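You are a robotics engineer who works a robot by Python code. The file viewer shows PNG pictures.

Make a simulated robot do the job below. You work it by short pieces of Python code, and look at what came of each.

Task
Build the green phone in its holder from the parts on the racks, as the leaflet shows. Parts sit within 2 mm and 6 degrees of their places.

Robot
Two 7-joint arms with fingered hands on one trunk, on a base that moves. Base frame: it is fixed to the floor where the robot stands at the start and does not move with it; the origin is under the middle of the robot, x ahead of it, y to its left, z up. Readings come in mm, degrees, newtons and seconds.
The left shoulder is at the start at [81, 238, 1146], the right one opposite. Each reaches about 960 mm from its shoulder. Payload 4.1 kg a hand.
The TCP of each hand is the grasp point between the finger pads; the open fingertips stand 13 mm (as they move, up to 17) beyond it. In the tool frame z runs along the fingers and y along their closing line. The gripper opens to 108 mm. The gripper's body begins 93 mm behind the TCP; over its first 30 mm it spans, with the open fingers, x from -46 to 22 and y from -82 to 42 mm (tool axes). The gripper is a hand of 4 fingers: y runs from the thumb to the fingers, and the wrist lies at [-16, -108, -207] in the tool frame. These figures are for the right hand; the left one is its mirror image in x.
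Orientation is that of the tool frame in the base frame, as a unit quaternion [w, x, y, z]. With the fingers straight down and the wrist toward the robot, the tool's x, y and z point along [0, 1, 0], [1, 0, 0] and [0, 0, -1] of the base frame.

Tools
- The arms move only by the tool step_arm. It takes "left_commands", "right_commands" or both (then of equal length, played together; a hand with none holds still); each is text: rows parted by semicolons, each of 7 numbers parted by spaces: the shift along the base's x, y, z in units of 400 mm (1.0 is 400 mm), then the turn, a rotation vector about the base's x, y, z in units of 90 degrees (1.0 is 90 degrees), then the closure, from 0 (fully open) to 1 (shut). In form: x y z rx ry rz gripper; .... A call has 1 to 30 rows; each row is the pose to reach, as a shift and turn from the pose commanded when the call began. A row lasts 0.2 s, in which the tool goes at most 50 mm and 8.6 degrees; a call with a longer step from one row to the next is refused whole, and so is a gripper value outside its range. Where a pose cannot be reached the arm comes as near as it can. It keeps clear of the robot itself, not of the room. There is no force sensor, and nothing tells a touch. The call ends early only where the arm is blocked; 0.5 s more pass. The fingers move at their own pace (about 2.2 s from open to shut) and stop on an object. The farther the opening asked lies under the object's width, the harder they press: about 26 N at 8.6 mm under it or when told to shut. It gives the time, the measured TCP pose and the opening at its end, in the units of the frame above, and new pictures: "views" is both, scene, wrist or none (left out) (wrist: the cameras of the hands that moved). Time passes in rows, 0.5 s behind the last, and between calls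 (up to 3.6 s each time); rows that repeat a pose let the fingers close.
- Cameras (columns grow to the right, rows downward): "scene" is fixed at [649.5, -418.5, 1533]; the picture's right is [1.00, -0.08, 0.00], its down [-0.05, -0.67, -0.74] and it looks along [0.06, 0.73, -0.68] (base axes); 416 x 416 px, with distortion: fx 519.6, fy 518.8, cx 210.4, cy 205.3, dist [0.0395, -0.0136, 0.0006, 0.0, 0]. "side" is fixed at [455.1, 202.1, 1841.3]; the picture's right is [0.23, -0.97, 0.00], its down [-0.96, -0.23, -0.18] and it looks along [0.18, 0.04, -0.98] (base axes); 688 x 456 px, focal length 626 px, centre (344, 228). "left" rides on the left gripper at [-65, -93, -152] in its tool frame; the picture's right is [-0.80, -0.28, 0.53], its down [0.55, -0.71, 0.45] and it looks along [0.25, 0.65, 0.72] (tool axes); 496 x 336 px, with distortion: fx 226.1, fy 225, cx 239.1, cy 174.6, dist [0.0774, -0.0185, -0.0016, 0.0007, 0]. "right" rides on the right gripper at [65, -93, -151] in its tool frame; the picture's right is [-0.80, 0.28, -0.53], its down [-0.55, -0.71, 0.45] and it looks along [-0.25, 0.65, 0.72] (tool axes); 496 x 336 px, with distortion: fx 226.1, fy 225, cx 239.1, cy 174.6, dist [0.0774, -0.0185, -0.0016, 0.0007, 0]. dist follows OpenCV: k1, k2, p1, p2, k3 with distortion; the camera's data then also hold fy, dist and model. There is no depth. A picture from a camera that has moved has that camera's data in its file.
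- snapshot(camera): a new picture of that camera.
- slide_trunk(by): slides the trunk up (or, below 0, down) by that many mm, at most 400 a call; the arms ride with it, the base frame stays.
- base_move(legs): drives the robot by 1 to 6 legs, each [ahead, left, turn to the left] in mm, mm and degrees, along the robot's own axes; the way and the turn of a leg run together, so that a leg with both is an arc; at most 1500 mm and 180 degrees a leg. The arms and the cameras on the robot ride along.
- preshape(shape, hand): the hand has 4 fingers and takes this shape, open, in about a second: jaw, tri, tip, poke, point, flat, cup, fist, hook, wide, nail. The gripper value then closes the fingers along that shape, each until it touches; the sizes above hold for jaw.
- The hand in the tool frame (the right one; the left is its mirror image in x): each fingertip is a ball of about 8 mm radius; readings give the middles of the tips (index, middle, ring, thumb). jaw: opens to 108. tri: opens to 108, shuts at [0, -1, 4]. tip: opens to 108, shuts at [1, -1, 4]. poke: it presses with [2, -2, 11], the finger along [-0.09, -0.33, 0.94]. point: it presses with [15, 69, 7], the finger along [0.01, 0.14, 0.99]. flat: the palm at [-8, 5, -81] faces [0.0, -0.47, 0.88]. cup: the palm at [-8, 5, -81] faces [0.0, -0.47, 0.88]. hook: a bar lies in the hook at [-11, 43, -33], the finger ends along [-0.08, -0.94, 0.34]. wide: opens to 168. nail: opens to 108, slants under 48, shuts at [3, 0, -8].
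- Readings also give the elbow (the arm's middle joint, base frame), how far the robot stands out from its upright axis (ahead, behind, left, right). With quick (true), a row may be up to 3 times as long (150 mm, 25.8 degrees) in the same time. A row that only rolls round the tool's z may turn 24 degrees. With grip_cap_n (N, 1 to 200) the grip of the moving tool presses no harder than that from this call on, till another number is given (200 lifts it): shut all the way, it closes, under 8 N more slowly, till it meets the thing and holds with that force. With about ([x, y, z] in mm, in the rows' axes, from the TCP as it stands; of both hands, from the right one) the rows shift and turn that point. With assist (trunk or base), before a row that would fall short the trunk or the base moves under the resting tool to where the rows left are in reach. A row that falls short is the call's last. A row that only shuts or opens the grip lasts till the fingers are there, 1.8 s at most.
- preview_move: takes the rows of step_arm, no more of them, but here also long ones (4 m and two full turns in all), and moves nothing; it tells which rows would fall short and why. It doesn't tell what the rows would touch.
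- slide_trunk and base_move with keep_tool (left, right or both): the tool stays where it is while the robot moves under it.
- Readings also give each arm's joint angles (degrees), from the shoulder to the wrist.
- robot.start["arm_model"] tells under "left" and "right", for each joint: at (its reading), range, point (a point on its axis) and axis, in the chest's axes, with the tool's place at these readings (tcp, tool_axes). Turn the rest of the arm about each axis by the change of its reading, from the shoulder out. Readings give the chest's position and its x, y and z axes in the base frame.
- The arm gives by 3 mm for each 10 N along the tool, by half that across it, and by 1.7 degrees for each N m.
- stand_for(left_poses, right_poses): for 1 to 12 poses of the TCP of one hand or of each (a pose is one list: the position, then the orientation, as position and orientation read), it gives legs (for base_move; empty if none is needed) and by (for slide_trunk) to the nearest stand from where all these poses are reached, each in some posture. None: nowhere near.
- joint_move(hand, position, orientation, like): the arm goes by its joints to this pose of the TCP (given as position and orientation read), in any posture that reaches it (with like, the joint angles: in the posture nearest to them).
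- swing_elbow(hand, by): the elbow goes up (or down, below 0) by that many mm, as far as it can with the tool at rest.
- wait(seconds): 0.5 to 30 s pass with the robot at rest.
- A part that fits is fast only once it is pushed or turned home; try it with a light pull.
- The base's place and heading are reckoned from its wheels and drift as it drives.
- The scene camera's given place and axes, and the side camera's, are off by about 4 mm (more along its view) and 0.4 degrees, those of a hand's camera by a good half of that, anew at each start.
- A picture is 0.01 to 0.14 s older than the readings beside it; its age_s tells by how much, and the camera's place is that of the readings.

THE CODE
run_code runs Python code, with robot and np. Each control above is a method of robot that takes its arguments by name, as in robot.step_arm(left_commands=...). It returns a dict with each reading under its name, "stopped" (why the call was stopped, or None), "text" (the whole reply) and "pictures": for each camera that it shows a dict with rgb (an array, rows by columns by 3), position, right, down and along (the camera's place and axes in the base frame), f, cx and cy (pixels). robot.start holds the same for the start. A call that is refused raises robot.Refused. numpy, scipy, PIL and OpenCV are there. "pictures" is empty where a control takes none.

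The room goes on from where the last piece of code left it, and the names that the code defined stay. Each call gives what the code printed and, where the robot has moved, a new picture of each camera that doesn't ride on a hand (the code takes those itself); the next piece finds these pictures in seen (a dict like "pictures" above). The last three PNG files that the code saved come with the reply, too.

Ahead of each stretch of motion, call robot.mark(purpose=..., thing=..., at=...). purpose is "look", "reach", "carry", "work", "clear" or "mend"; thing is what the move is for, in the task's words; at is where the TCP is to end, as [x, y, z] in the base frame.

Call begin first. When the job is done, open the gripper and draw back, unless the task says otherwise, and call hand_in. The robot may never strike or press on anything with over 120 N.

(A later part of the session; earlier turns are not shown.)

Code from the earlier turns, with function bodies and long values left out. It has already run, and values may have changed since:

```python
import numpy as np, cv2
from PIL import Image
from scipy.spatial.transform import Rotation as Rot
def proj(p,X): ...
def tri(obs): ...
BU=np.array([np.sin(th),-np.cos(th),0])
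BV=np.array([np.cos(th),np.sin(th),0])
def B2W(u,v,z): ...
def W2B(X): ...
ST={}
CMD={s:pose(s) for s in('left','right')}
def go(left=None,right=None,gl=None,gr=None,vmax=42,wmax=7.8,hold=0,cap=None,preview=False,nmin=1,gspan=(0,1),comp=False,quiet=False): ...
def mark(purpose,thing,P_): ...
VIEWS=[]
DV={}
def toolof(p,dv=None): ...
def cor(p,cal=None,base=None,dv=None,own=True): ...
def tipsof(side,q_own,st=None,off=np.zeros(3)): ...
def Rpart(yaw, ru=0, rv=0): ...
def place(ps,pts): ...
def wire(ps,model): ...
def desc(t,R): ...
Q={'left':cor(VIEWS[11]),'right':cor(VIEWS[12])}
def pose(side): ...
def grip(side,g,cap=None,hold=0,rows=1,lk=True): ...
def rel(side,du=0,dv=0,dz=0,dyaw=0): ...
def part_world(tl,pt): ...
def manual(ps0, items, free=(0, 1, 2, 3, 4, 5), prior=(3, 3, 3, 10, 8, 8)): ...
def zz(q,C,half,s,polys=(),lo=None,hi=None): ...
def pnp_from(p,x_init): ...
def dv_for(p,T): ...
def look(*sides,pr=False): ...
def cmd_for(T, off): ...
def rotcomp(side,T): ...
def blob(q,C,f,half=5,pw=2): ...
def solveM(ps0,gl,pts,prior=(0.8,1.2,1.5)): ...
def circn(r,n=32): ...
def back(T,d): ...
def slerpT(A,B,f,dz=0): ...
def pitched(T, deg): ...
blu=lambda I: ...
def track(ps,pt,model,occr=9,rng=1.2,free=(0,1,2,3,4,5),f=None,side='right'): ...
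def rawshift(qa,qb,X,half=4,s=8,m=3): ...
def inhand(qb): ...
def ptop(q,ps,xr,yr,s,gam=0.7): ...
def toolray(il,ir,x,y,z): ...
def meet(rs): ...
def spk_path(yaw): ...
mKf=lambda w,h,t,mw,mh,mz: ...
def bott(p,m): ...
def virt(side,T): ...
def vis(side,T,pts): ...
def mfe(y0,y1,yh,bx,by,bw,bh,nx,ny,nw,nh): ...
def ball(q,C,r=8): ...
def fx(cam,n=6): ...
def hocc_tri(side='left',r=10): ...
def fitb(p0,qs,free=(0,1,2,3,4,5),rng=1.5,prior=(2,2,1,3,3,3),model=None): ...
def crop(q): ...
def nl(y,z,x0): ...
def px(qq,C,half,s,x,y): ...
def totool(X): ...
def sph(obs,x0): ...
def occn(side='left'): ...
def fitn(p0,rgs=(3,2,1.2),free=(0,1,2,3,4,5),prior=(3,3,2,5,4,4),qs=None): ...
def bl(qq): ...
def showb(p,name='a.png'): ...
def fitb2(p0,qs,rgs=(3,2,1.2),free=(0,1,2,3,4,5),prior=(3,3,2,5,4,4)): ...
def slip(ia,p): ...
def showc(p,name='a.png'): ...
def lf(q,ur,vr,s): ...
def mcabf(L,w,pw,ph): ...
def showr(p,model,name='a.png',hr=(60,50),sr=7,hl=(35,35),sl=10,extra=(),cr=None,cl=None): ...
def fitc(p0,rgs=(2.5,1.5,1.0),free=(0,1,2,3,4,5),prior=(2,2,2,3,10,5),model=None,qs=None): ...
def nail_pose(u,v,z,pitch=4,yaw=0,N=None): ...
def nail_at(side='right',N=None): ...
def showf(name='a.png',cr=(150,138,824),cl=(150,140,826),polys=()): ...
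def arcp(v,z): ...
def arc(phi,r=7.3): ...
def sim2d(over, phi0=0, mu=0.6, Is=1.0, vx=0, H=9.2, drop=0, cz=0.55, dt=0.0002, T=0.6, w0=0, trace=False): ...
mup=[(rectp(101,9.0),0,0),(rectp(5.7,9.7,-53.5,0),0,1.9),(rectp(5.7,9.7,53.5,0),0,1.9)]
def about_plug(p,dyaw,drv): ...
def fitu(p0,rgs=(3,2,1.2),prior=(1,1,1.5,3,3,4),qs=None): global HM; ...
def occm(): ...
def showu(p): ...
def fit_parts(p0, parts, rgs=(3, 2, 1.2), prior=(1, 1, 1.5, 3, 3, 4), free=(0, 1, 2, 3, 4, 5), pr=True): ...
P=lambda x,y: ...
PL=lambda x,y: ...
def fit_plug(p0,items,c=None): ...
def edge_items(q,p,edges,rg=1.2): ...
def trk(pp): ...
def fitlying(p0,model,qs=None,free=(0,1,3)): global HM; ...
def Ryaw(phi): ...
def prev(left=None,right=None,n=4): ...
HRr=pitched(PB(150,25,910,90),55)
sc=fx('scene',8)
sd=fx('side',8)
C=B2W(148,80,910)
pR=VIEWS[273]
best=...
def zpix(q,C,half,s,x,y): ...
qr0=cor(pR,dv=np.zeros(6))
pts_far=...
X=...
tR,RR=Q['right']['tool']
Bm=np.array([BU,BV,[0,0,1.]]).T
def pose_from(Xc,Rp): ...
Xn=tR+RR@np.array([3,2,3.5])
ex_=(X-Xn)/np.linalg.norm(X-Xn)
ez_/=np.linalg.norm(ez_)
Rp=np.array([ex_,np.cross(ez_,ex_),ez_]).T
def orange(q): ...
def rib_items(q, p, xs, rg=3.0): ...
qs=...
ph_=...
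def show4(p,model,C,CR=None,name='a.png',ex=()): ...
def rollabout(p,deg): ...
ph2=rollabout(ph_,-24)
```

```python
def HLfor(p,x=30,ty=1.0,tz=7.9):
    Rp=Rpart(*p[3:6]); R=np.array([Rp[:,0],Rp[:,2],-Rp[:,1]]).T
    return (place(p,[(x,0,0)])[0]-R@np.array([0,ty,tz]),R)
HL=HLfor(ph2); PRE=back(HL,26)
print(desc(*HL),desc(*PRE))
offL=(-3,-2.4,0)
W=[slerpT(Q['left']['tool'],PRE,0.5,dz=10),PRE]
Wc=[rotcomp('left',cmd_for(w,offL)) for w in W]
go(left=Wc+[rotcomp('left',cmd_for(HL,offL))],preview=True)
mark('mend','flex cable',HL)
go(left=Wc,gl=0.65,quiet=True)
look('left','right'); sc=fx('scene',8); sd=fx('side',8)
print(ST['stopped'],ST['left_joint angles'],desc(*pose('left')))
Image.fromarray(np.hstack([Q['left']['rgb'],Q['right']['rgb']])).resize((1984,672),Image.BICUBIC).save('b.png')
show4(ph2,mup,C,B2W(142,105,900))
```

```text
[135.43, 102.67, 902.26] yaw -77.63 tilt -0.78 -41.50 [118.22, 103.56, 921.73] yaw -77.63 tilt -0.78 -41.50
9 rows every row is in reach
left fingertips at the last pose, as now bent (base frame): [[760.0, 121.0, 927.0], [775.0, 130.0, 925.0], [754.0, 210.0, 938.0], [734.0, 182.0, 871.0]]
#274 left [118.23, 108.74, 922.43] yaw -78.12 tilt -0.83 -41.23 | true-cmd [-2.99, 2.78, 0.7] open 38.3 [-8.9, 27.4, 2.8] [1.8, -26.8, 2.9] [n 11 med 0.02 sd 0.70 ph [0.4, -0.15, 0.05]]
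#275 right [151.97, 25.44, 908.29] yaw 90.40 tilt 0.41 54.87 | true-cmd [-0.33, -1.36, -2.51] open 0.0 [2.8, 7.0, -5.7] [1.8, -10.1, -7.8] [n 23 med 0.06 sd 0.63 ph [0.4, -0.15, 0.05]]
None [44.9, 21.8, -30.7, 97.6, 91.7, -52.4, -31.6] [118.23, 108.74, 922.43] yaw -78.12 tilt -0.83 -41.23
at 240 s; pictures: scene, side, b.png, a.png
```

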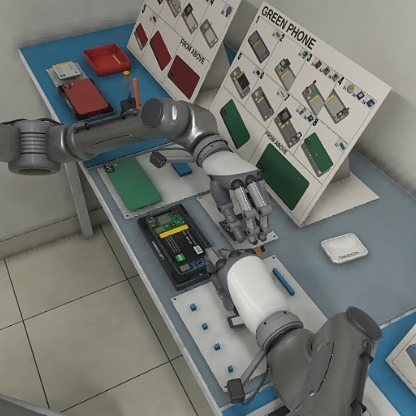

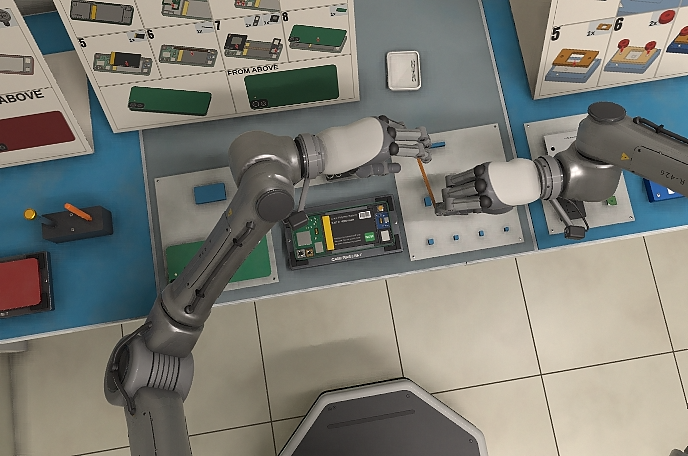

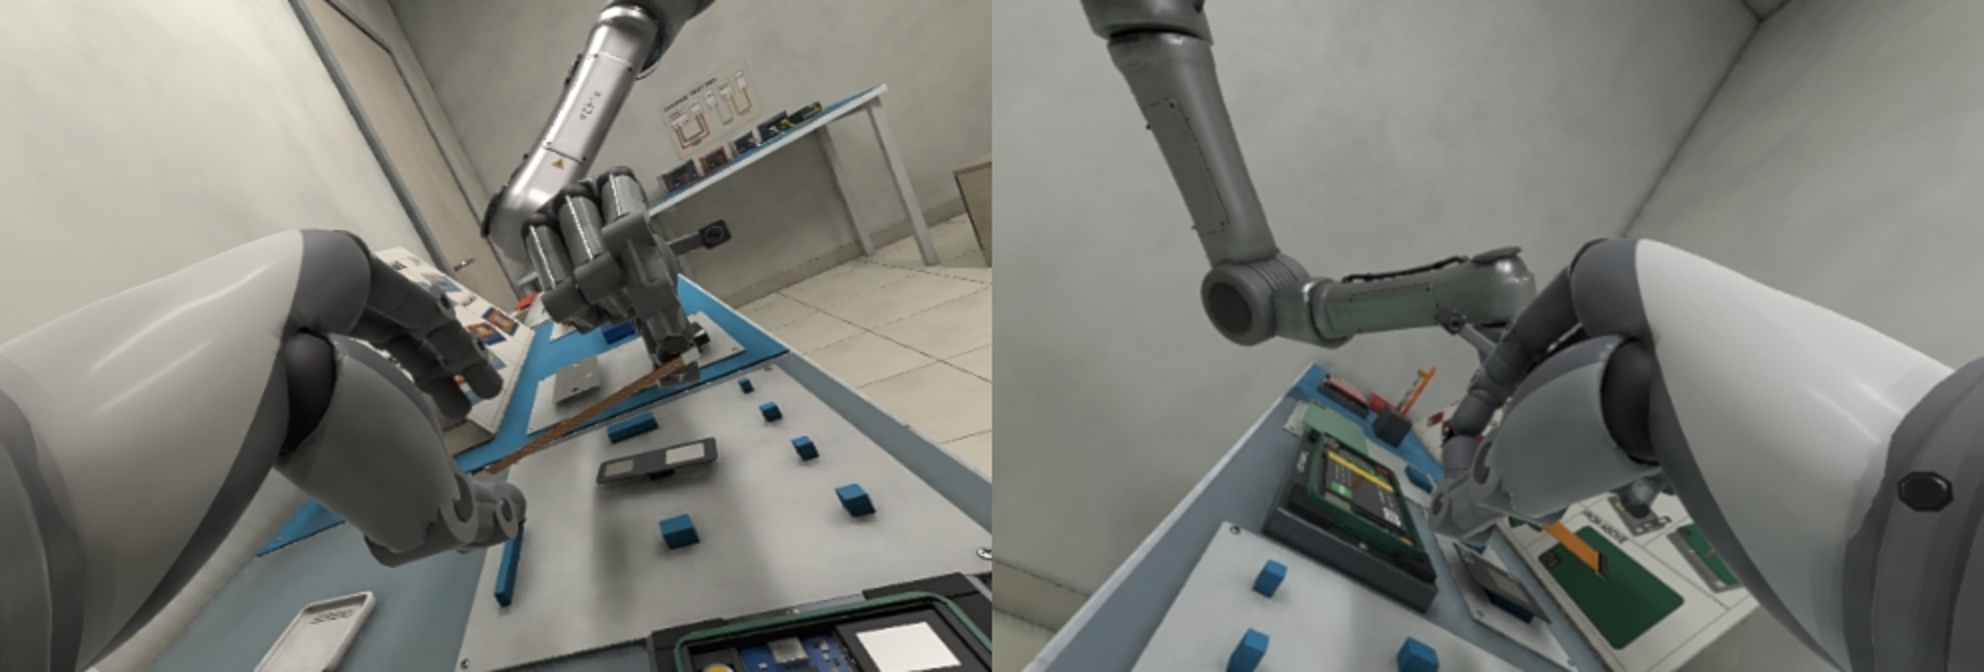

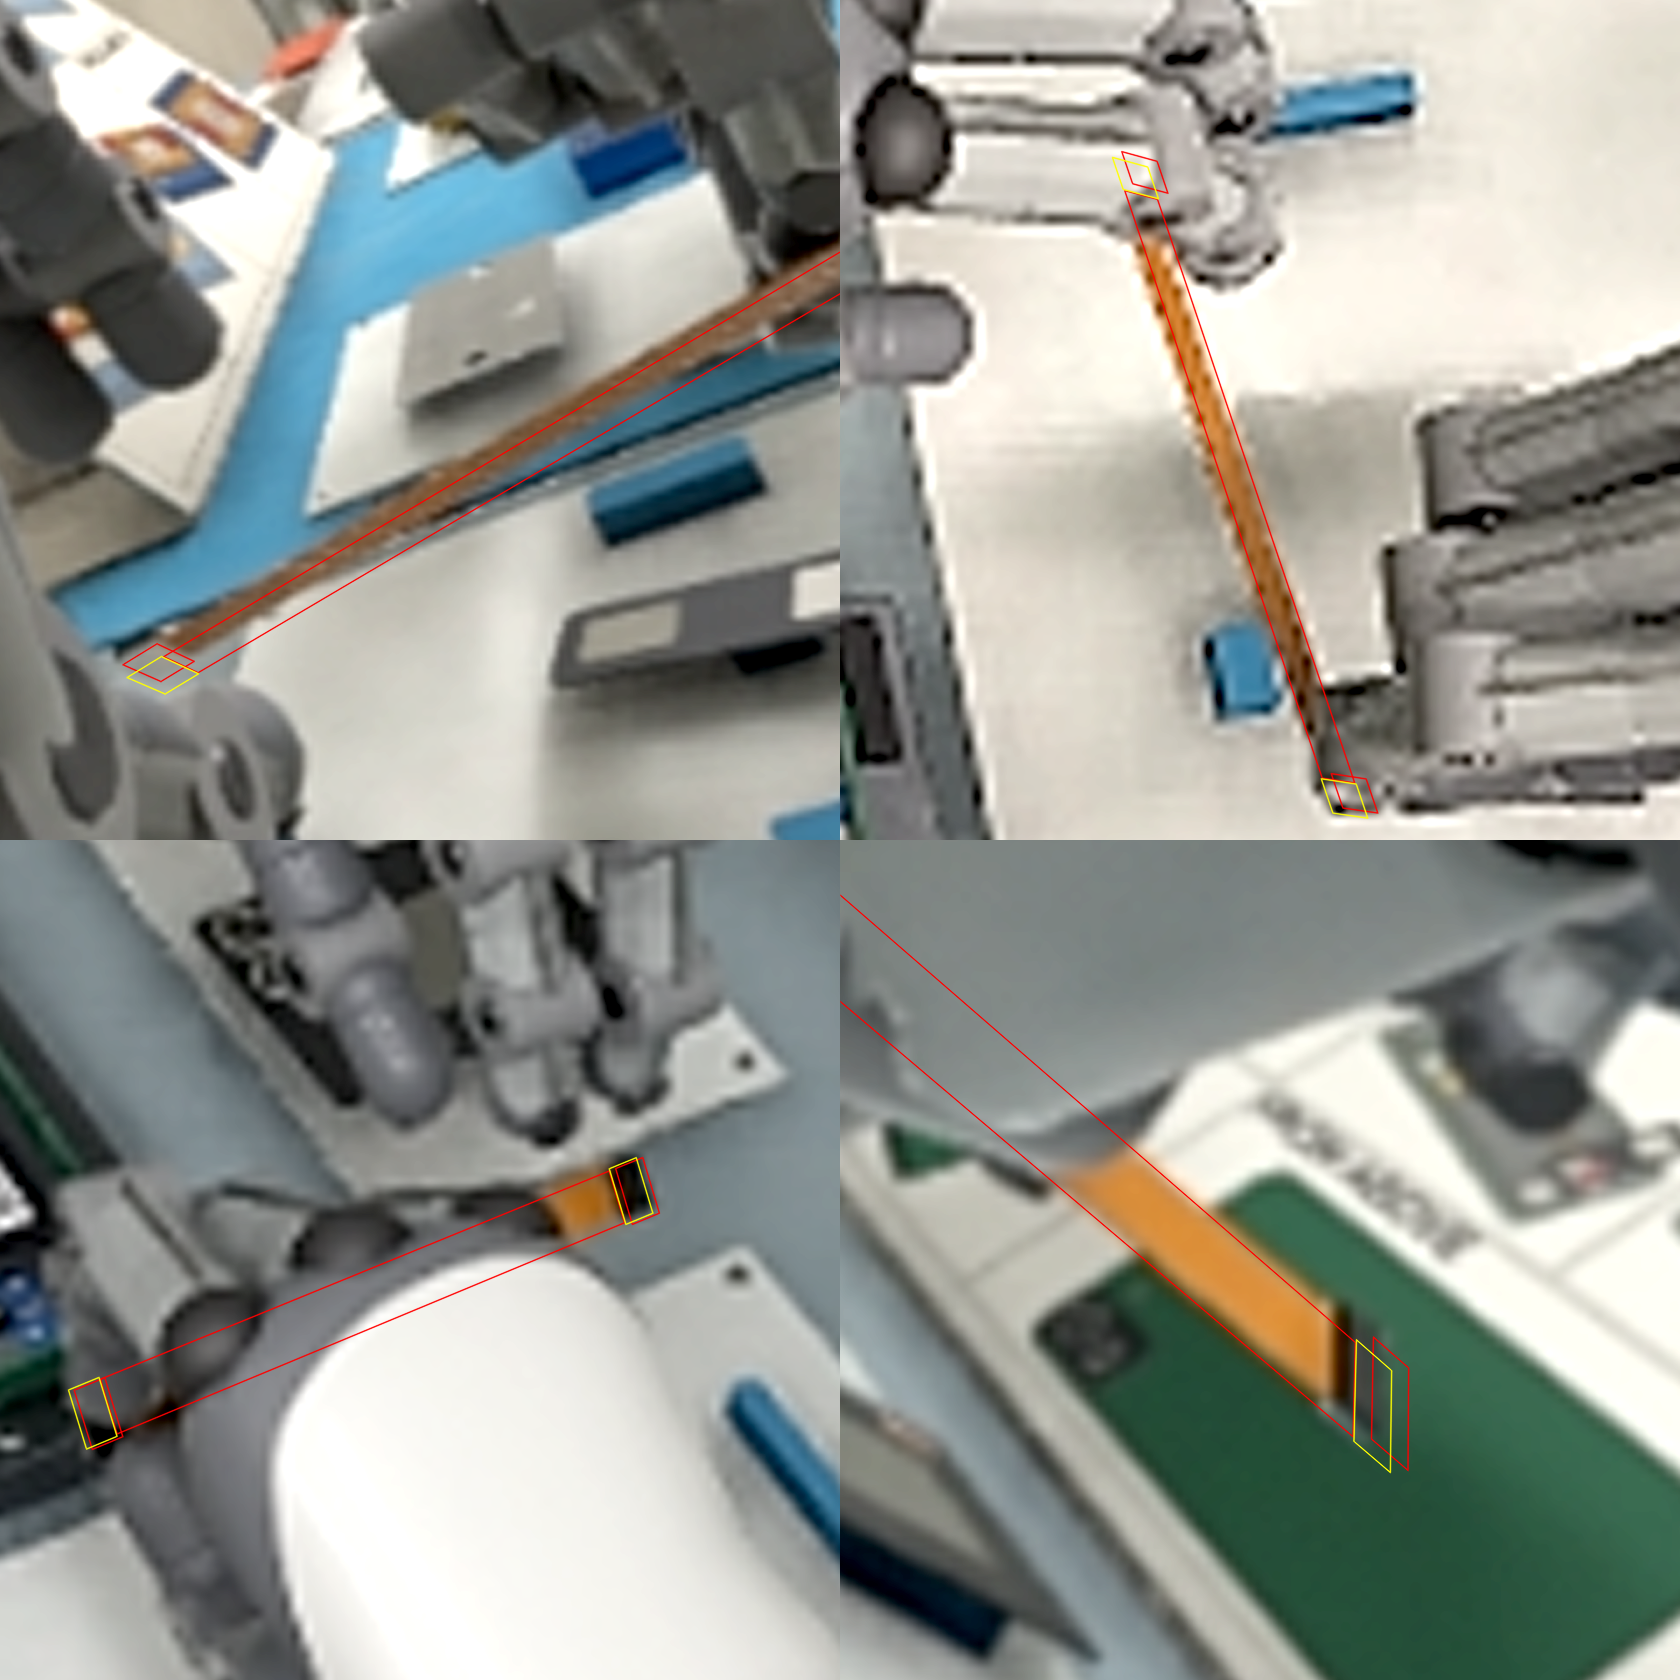

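```python
pL=VIEWS[274]
print('raw',desc(*toolof(pL,np.zeros(6))), 'cmd',desc(*CMD['left']))
res_=[]
for d in [(-3,-2.4,0),(-3,-2.4,-2),(-3,-2.4,2),(-1,-2.4,0),(-3,0,0),(-1,0,-1.5),(-3,2.5,0.7)]:
    T_=(CMD['left'][0]+d[0]*BU+d[1]*BV+[0,0,d[2]],PRE[1])
    q=pnp_from(pL,dv_for(pL,T_)); print(d,desc(*q['tool']),q['info'],q['score']); res_.append((q['score'],DV[274].copy()))
Q['left']=pnp_from(pL,max(res_,key=lambda a:a[0])[1])
def tipballs(side,q):
    tp=tipsof(side,Q[side],st=ST,off=np.array([0,1.5,3.7])); return [(ball(q,tp[i]),(0,255,0)) for i in (0,1,3)]
def show4(p,model,C,CR=None,name='a.png',side='left',CL=None):
    w=wire(p,model)
    Image.fromarray(np.vstack([np.hstack([zz(Q['left'],C if CL is None else CL,(60,60),7,w+tipballs(side,Q['left'])),zz(sd,C,(42,42),10,w+tipballs(side,sd))]),np.hstack([zz(sc,C,(42,42),10,w+tipballs(side,sc)),zz(Q['right'],C if CR is None else CR,(42,42),10,w+tipballs(side,Q['right']))])])).save(name)
show4(ph2,mup,B2W(135,95,905),B2W(142,115,905))
```

```text
raw [117.58, 108.53, 921.99] yaw -78.06 tilt -0.88 -41.20 cmd [121.22, 105.96, 921.73] yaw -77.85 tilt -0.81 -41.35
(-3, -2.4, 0) [118.79, 108.89, 922.77] yaw -78.08 tilt -0.81 -41.26 [n 12 med 0.03 sd 0.70 ph [0.4, -0.15, 0.05]] 9.0
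(-3, -2.4, -2) [118.23, 108.74, 922.43] yaw -78.12 tilt -0.83 -41.23 [n 11 med 0.02 sd 0.70 ph [0.4, -0.15, 0.05]] 10.0
(-3, -2.4, 2) [118.8, 108.89, 922.77] yaw -78.08 tilt -0.81 -41.26 [n 12 med 0.03 sd 0.70 ph [0.4, -0.15, 0.05]] 9.0
(-1, -2.4, 0) [118.8, 108.89, 922.77] yaw -78.08 tilt -0.81 -41.26 [n 12 med 0.03 sd 0.70 ph [0.4, -0.15, 0.05]] 9.0
(-3, 0, 0) [118.23, 108.73, 922.43] yaw -78.12 tilt -0.83 -41.23 [n 11 med 0.02 sd 0.70 ph [0.4, -0.15, 0.05]] 10.0
(-1, 0, -1.5) [118.8, 108.89, 922.77] yaw -78.08 tilt -0.81 -41.26 [n 12 med 0.03 sd 0.70 ph [0.4, -0.15, 0.05]] 9.0
(-3, 2.5, 0.7) [118.8, 108.89, 922.77] yaw -78.08 tilt -0.81 -41.26 [n 12 med 0.03 sd 0.70 ph [0.4, -0.15, 0.05]] 9.0
at 240 s; pictures: a.png
```

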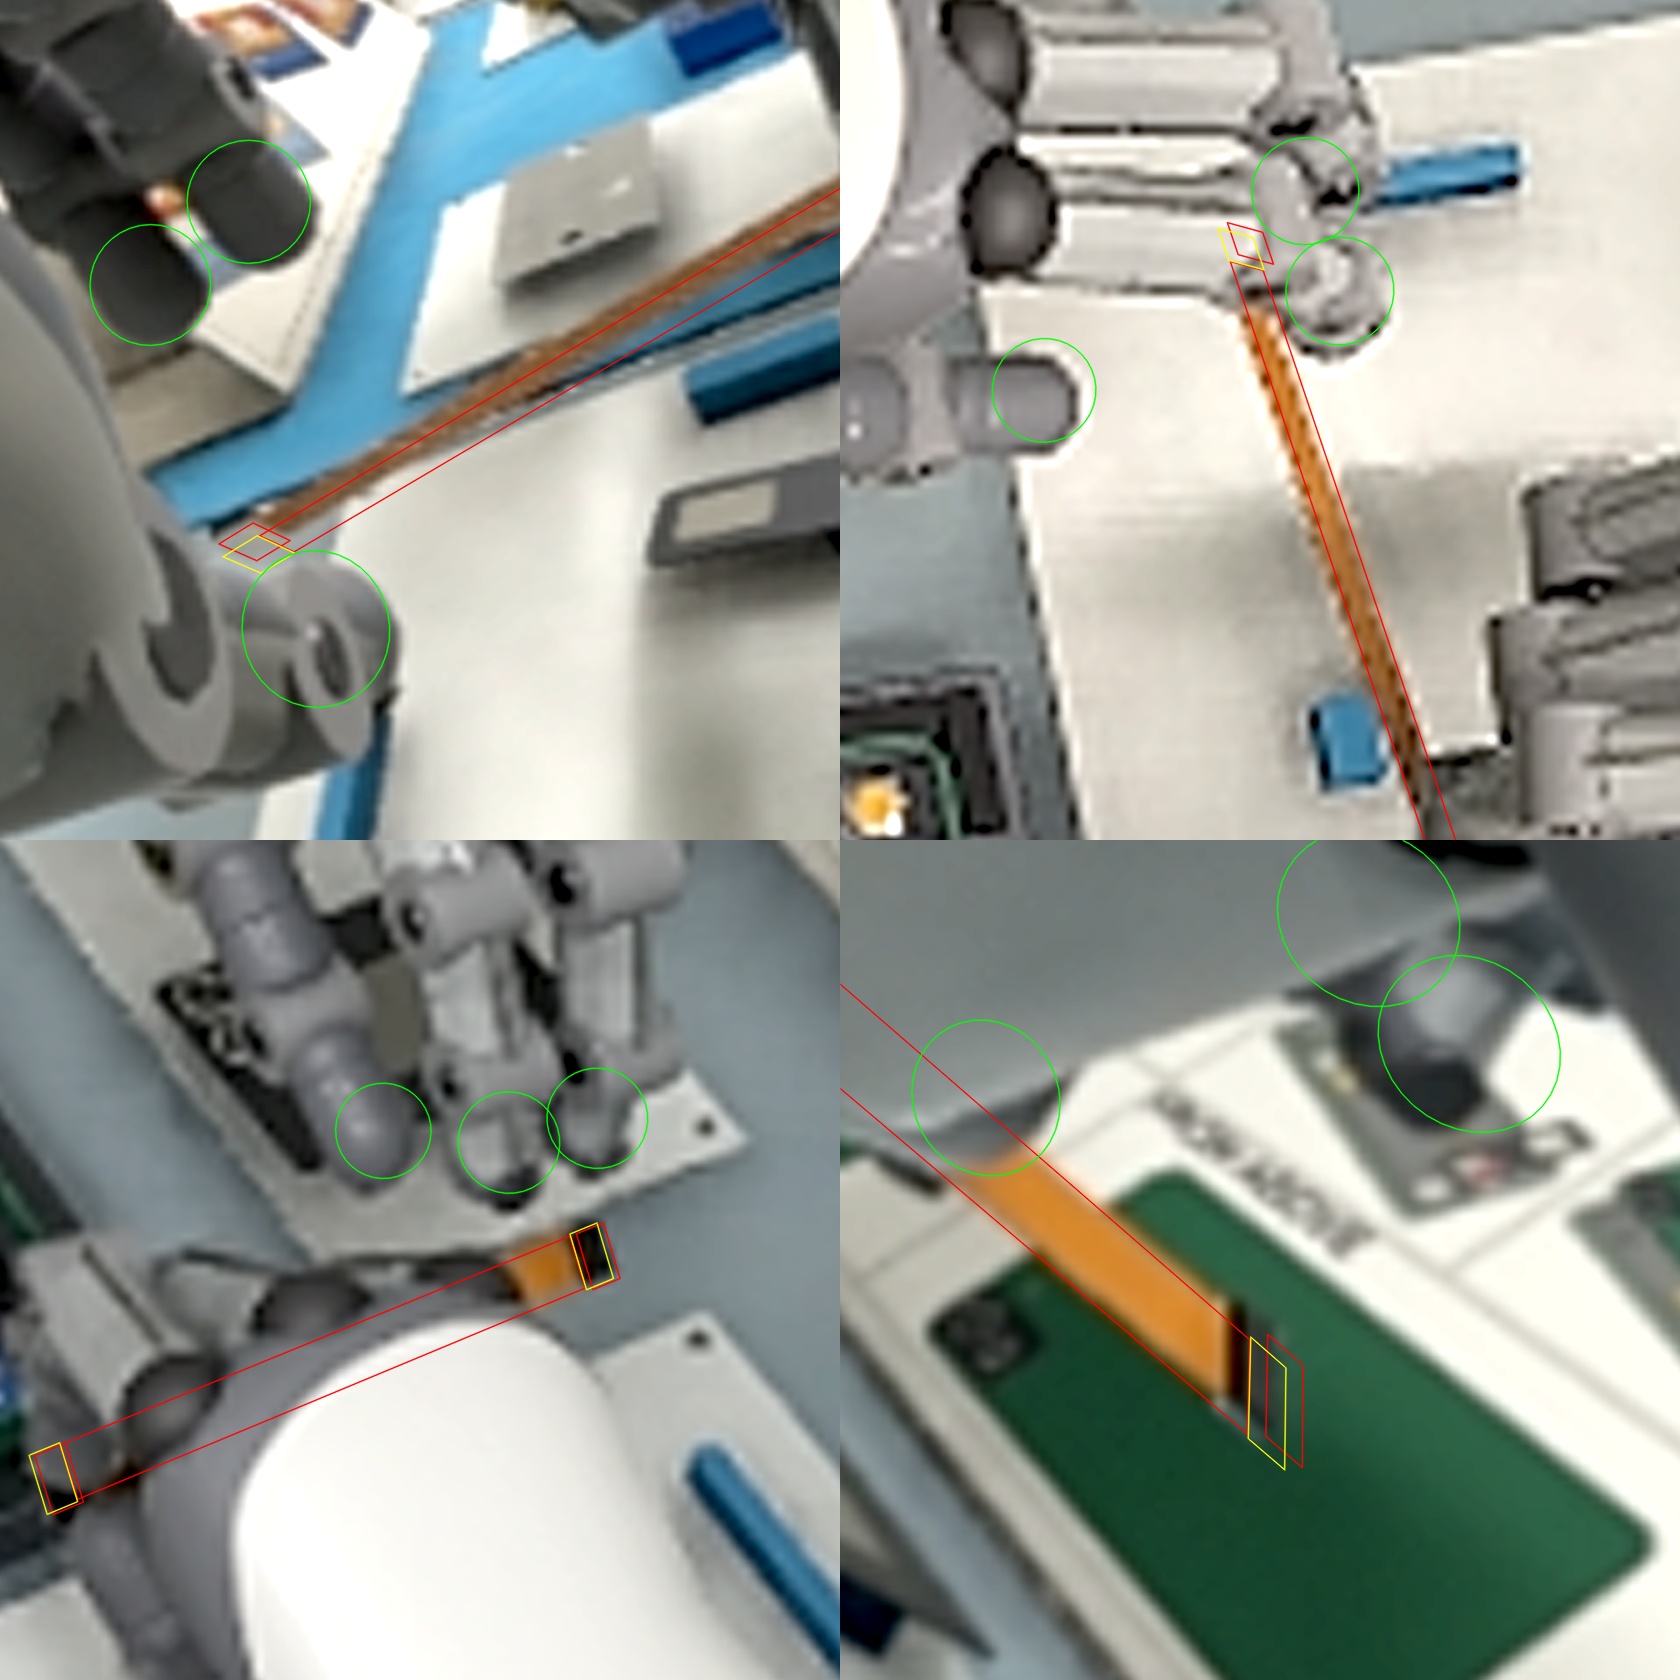

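```python
mark('mend','flex cable',HL)
go(left=[rel('left',18.4,-4.4,-18.0)],gl=0.74,vmax=14,quiet=True)
look('left','right'); sc=fx('scene',8); sd=fx('side',8)
print('raw',desc(*toolof(VIEWS[Q['left']['id']],np.zeros(6))), 'cmd',desc(*CMD['left']))
show4(ph2,mup,B2W(140,100,900),B2W(142,110,900))
```

```text
#276 left [134.87, 100.92, 902.04] yaw -78.12 tilt -0.97 -41.15 | true-cmd [-4.75, -0.64, -1.7] open 28.6 [-9.4, 21.8, 4.0] [0.6, -21.2, 2.8] [n 17 med 0.06 sd 0.32 ph [0.4, -0.15, 0.05]]
#277 right [152.0, 25.5, 908.33] yaw 90.40 tilt 0.40 54.86 | true-cmd [-0.3, -1.3, -2.47] open 0.0 [2.8, 7.0, -5.7] [1.8, -10.1, -7.8] [n 24 med 0.06 sd 0.63 ph [0.4, -0.15, 0.05]]
raw [135.48, 100.34, 902.76] yaw -77.99 tilt -0.88 -41.32 cmd [139.62, 101.56, 903.73] yaw -77.85 tilt -0.81 -41.35
at 241 s; pictures: scene, side, a.png
```

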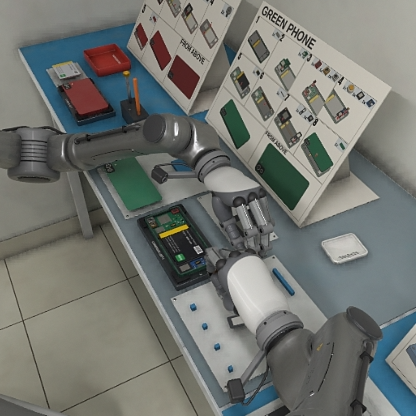

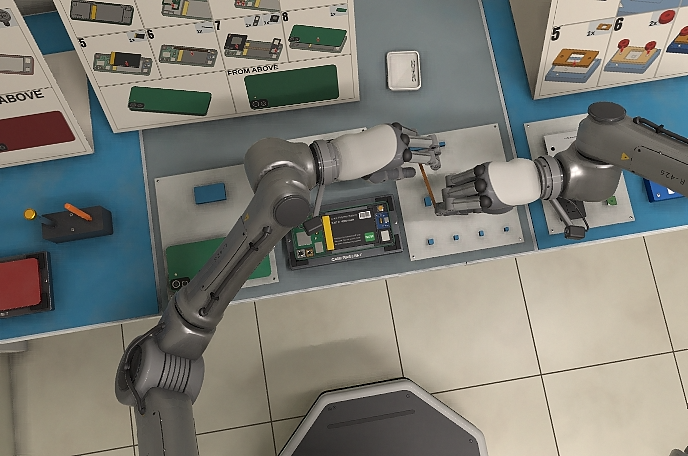

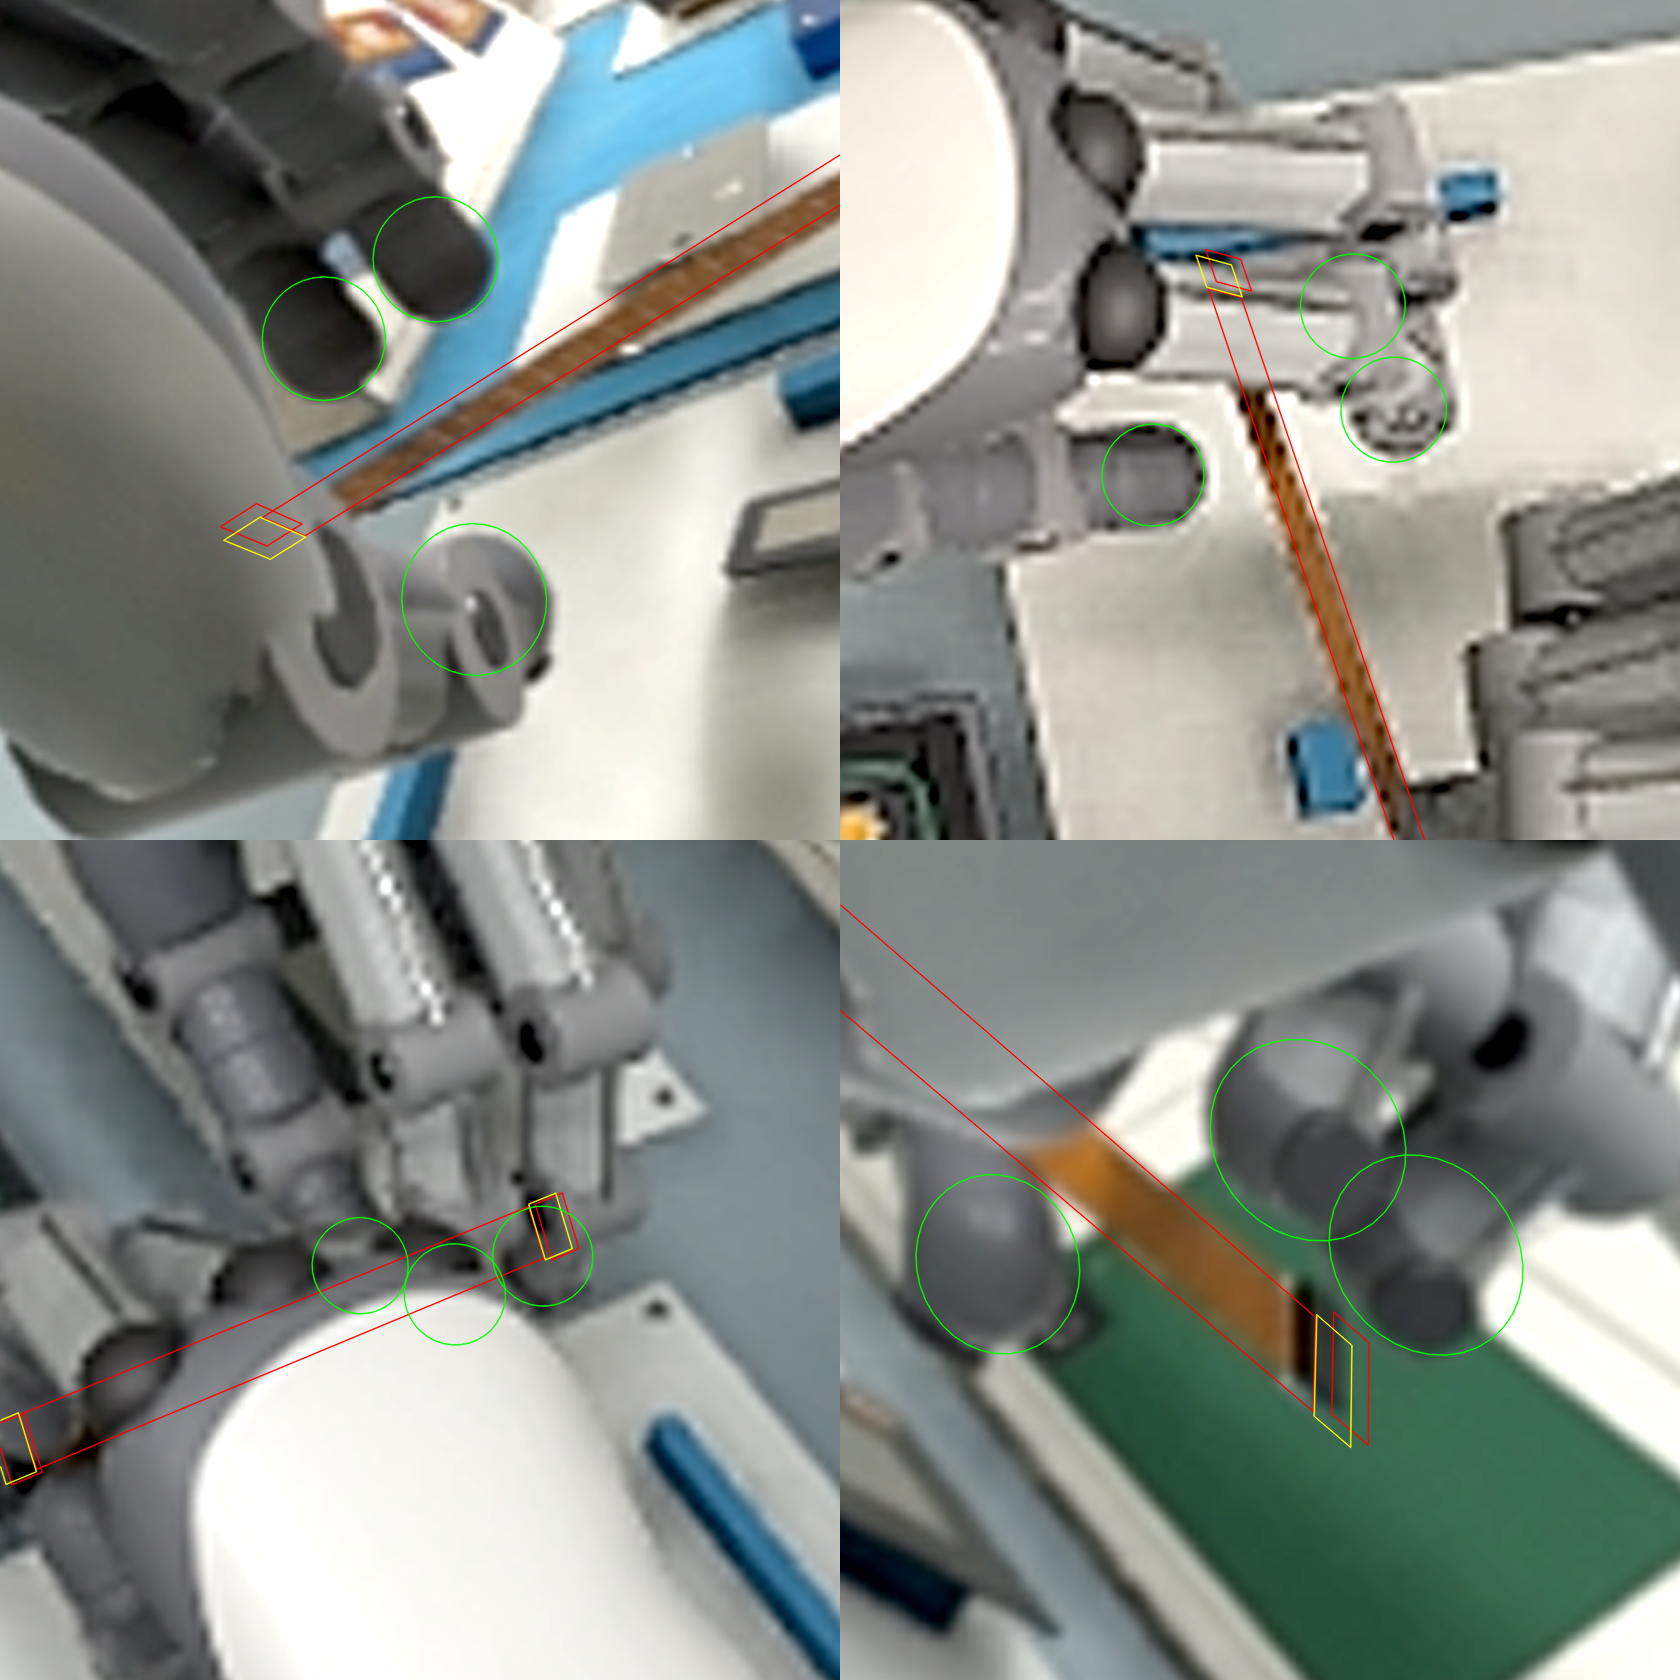

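```python
grip('left',1.0,cap=4); sc=fx('scene',8); sd=fx('side',8)
print(ST['left_fingertips'],ST['right_fingertips'])
show4(ph2,mup,B2W(140,100,900),B2W(142,100,900))
```

```text
#278 left [134.71, 100.97, 902.17] yaw -78.12 tilt -0.93 -41.13 | true-cmd [-4.91, -0.59, -1.56] open 0.0 [-9.3, 5.6, 4.5] [-1.4, -9.6, 2.8] [n 17 med 0.07 sd 0.34 ph [0.4, -0.15, 0.05]]
#279 right [152.05, 25.53, 908.31] yaw 90.38 tilt 0.41 54.86 | true-cmd [-0.25, -1.27, -2.49] open 0.0 [2.8, 7.0, -5.7] [1.8, -10.1, -7.8] [n 24 med 0.06 sd 0.63 ph [0.4, -0.15, 0.05]]
[[-9.3, 5.6, 4.5], [10.6, 4.3, 5.0], [26.8, -6.5, -62.1], [-1.4, -9.6, 2.8]] [[2.8, 7.0, -5.7], [-9.7, -3.1, -59.2], [-27.2, -7.3, -67.4], [1.8, -10.1, -7.8]]
at 243 s; pictures: scene, side, a.png
```

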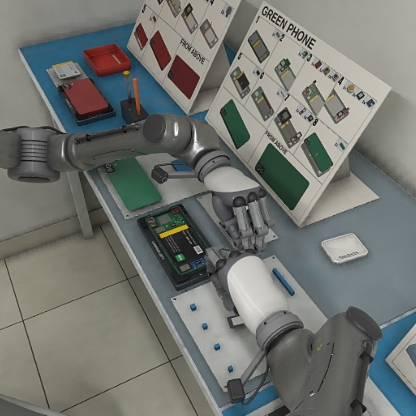

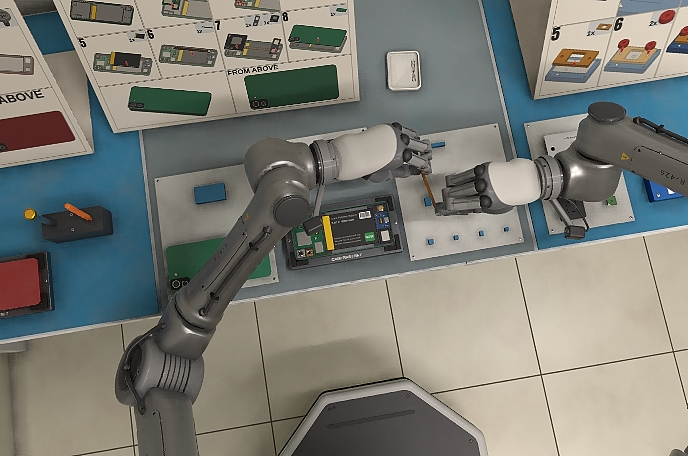

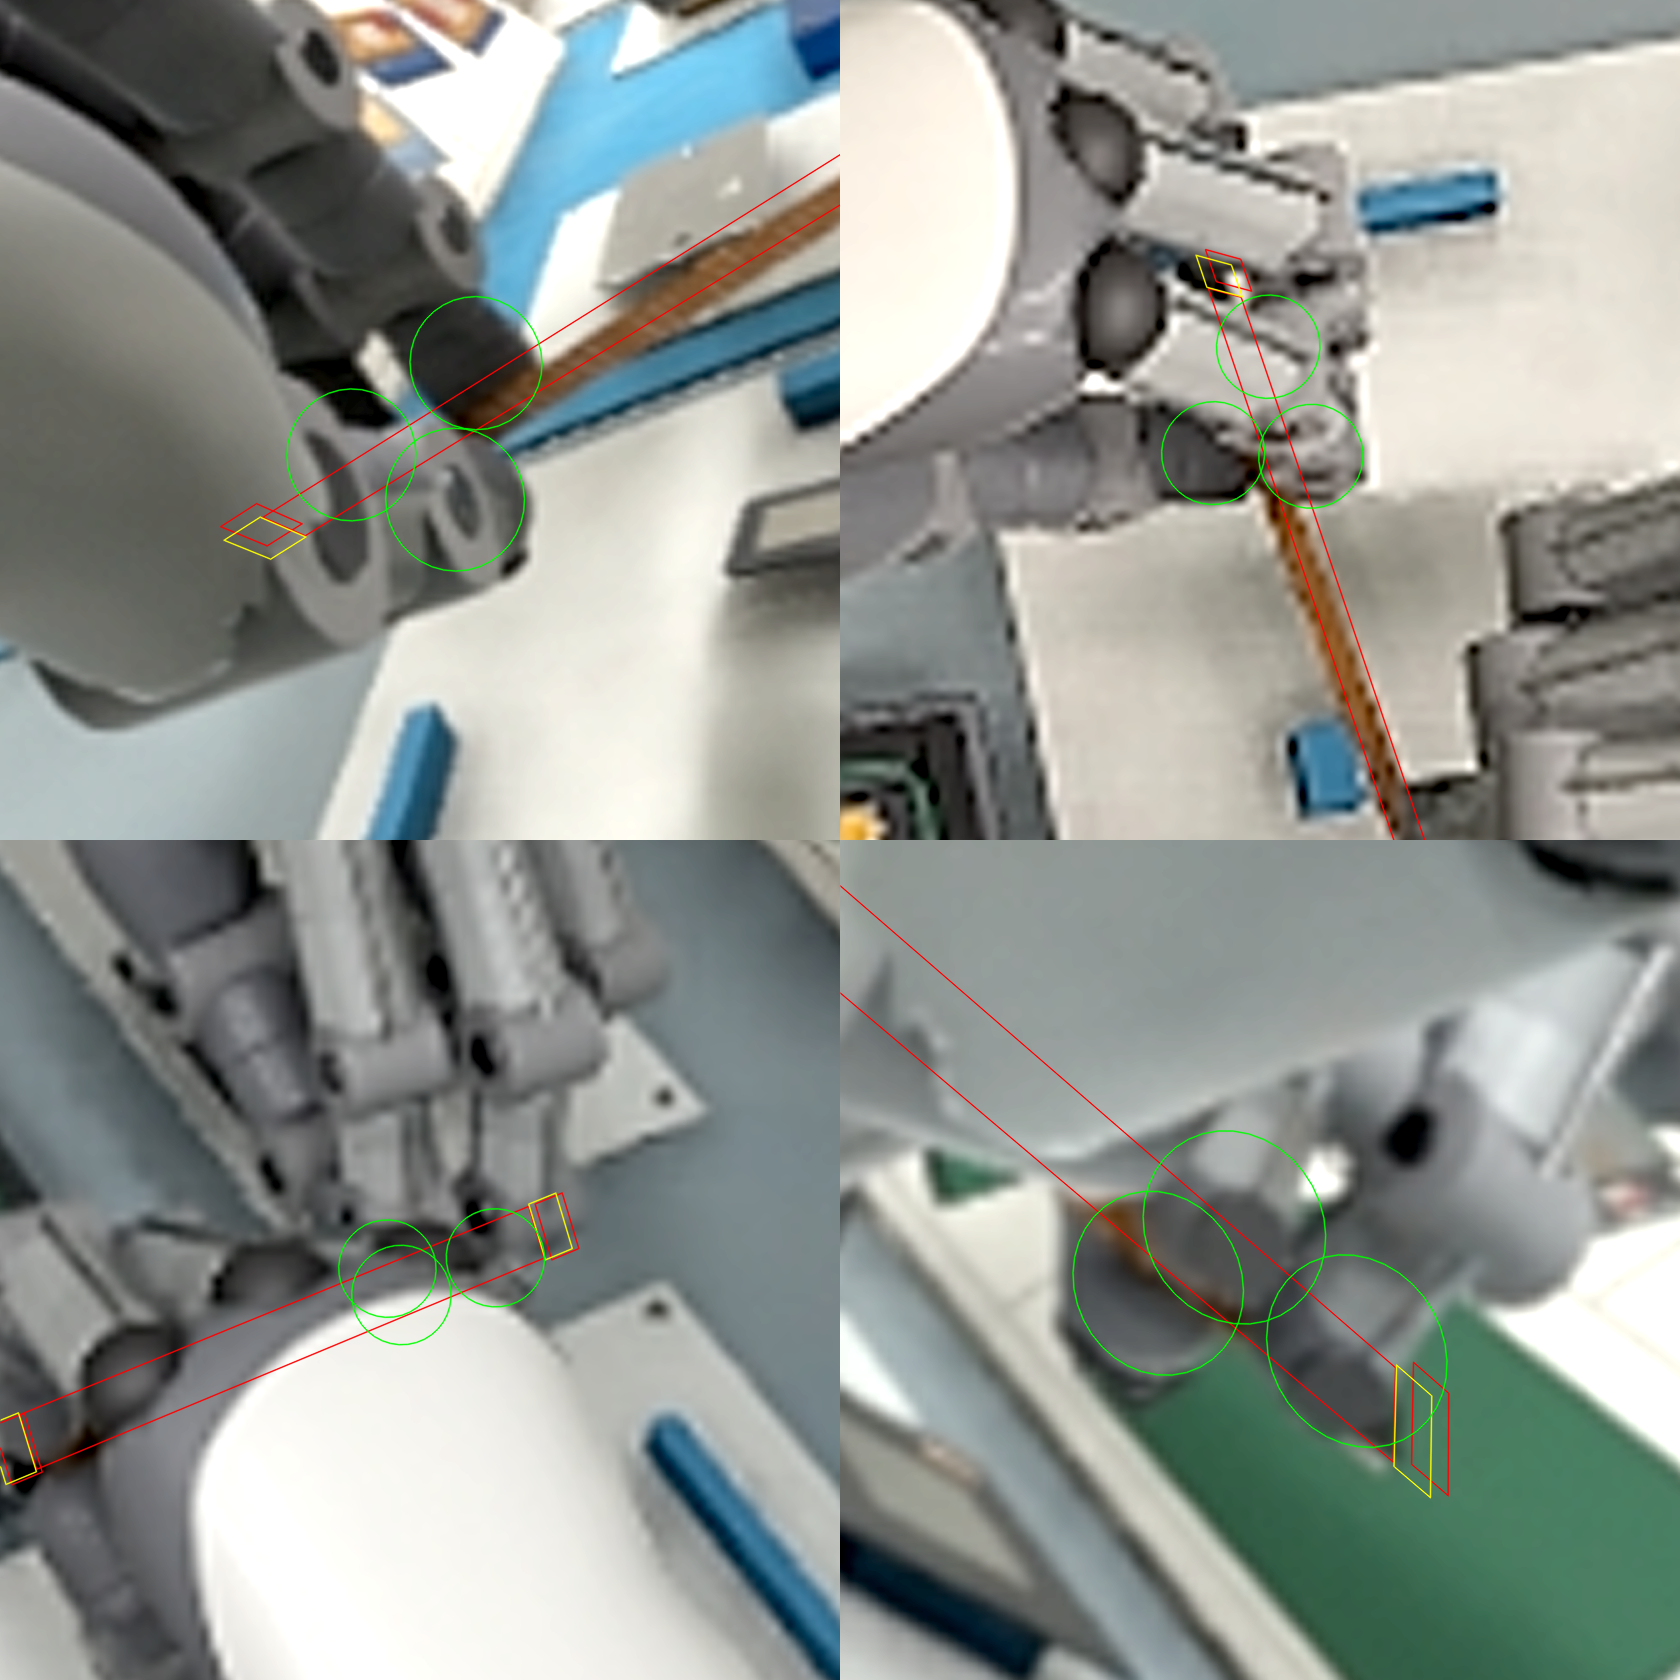

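```python
BK=back(CMD['right'],45)
mark('mend','flex cable',BK)
grip('right',0.76,lk=False)
go(right=[BK],vmax=25,quiet=True)
look('left','right'); sc=fx('scene',8); sd=fx('side',8)
print(ST['left_fingertips'])
show4(ph2,mup,B2W(144,73,900),B2W(142,90,900))
```

```text
#280 left [134.81, 100.92, 902.08] yaw -78.10 tilt -0.92 -41.15 | true-cmd [-4.81, -0.63, -1.65] open 0.0 [-9.3, 5.6, 4.5] [-0.8, -8.7, 2.9] [n 17 med 0.05 sd 0.31 ph [0.4, -0.15, 0.05]]
#281 right [188.77, 24.79, 932.4] yaw 90.45 tilt 0.47 54.98 | true-cmd [-0.4, -1.88, -4.21] open 26.7 [0.7, 20.7, -6.9] [-0.8, -22.4, -9.3] [n 27 med 0.09 sd 0.65 ph [0.4, -0.15, 0.05]]
[[-9.3, 5.6, 4.5], [9.1, 4.3, 4.7], [27.2, -5.2, -67.5], [-0.8, -8.7, 2.9]]
at 246 s; pictures: scene, side, a.png
```

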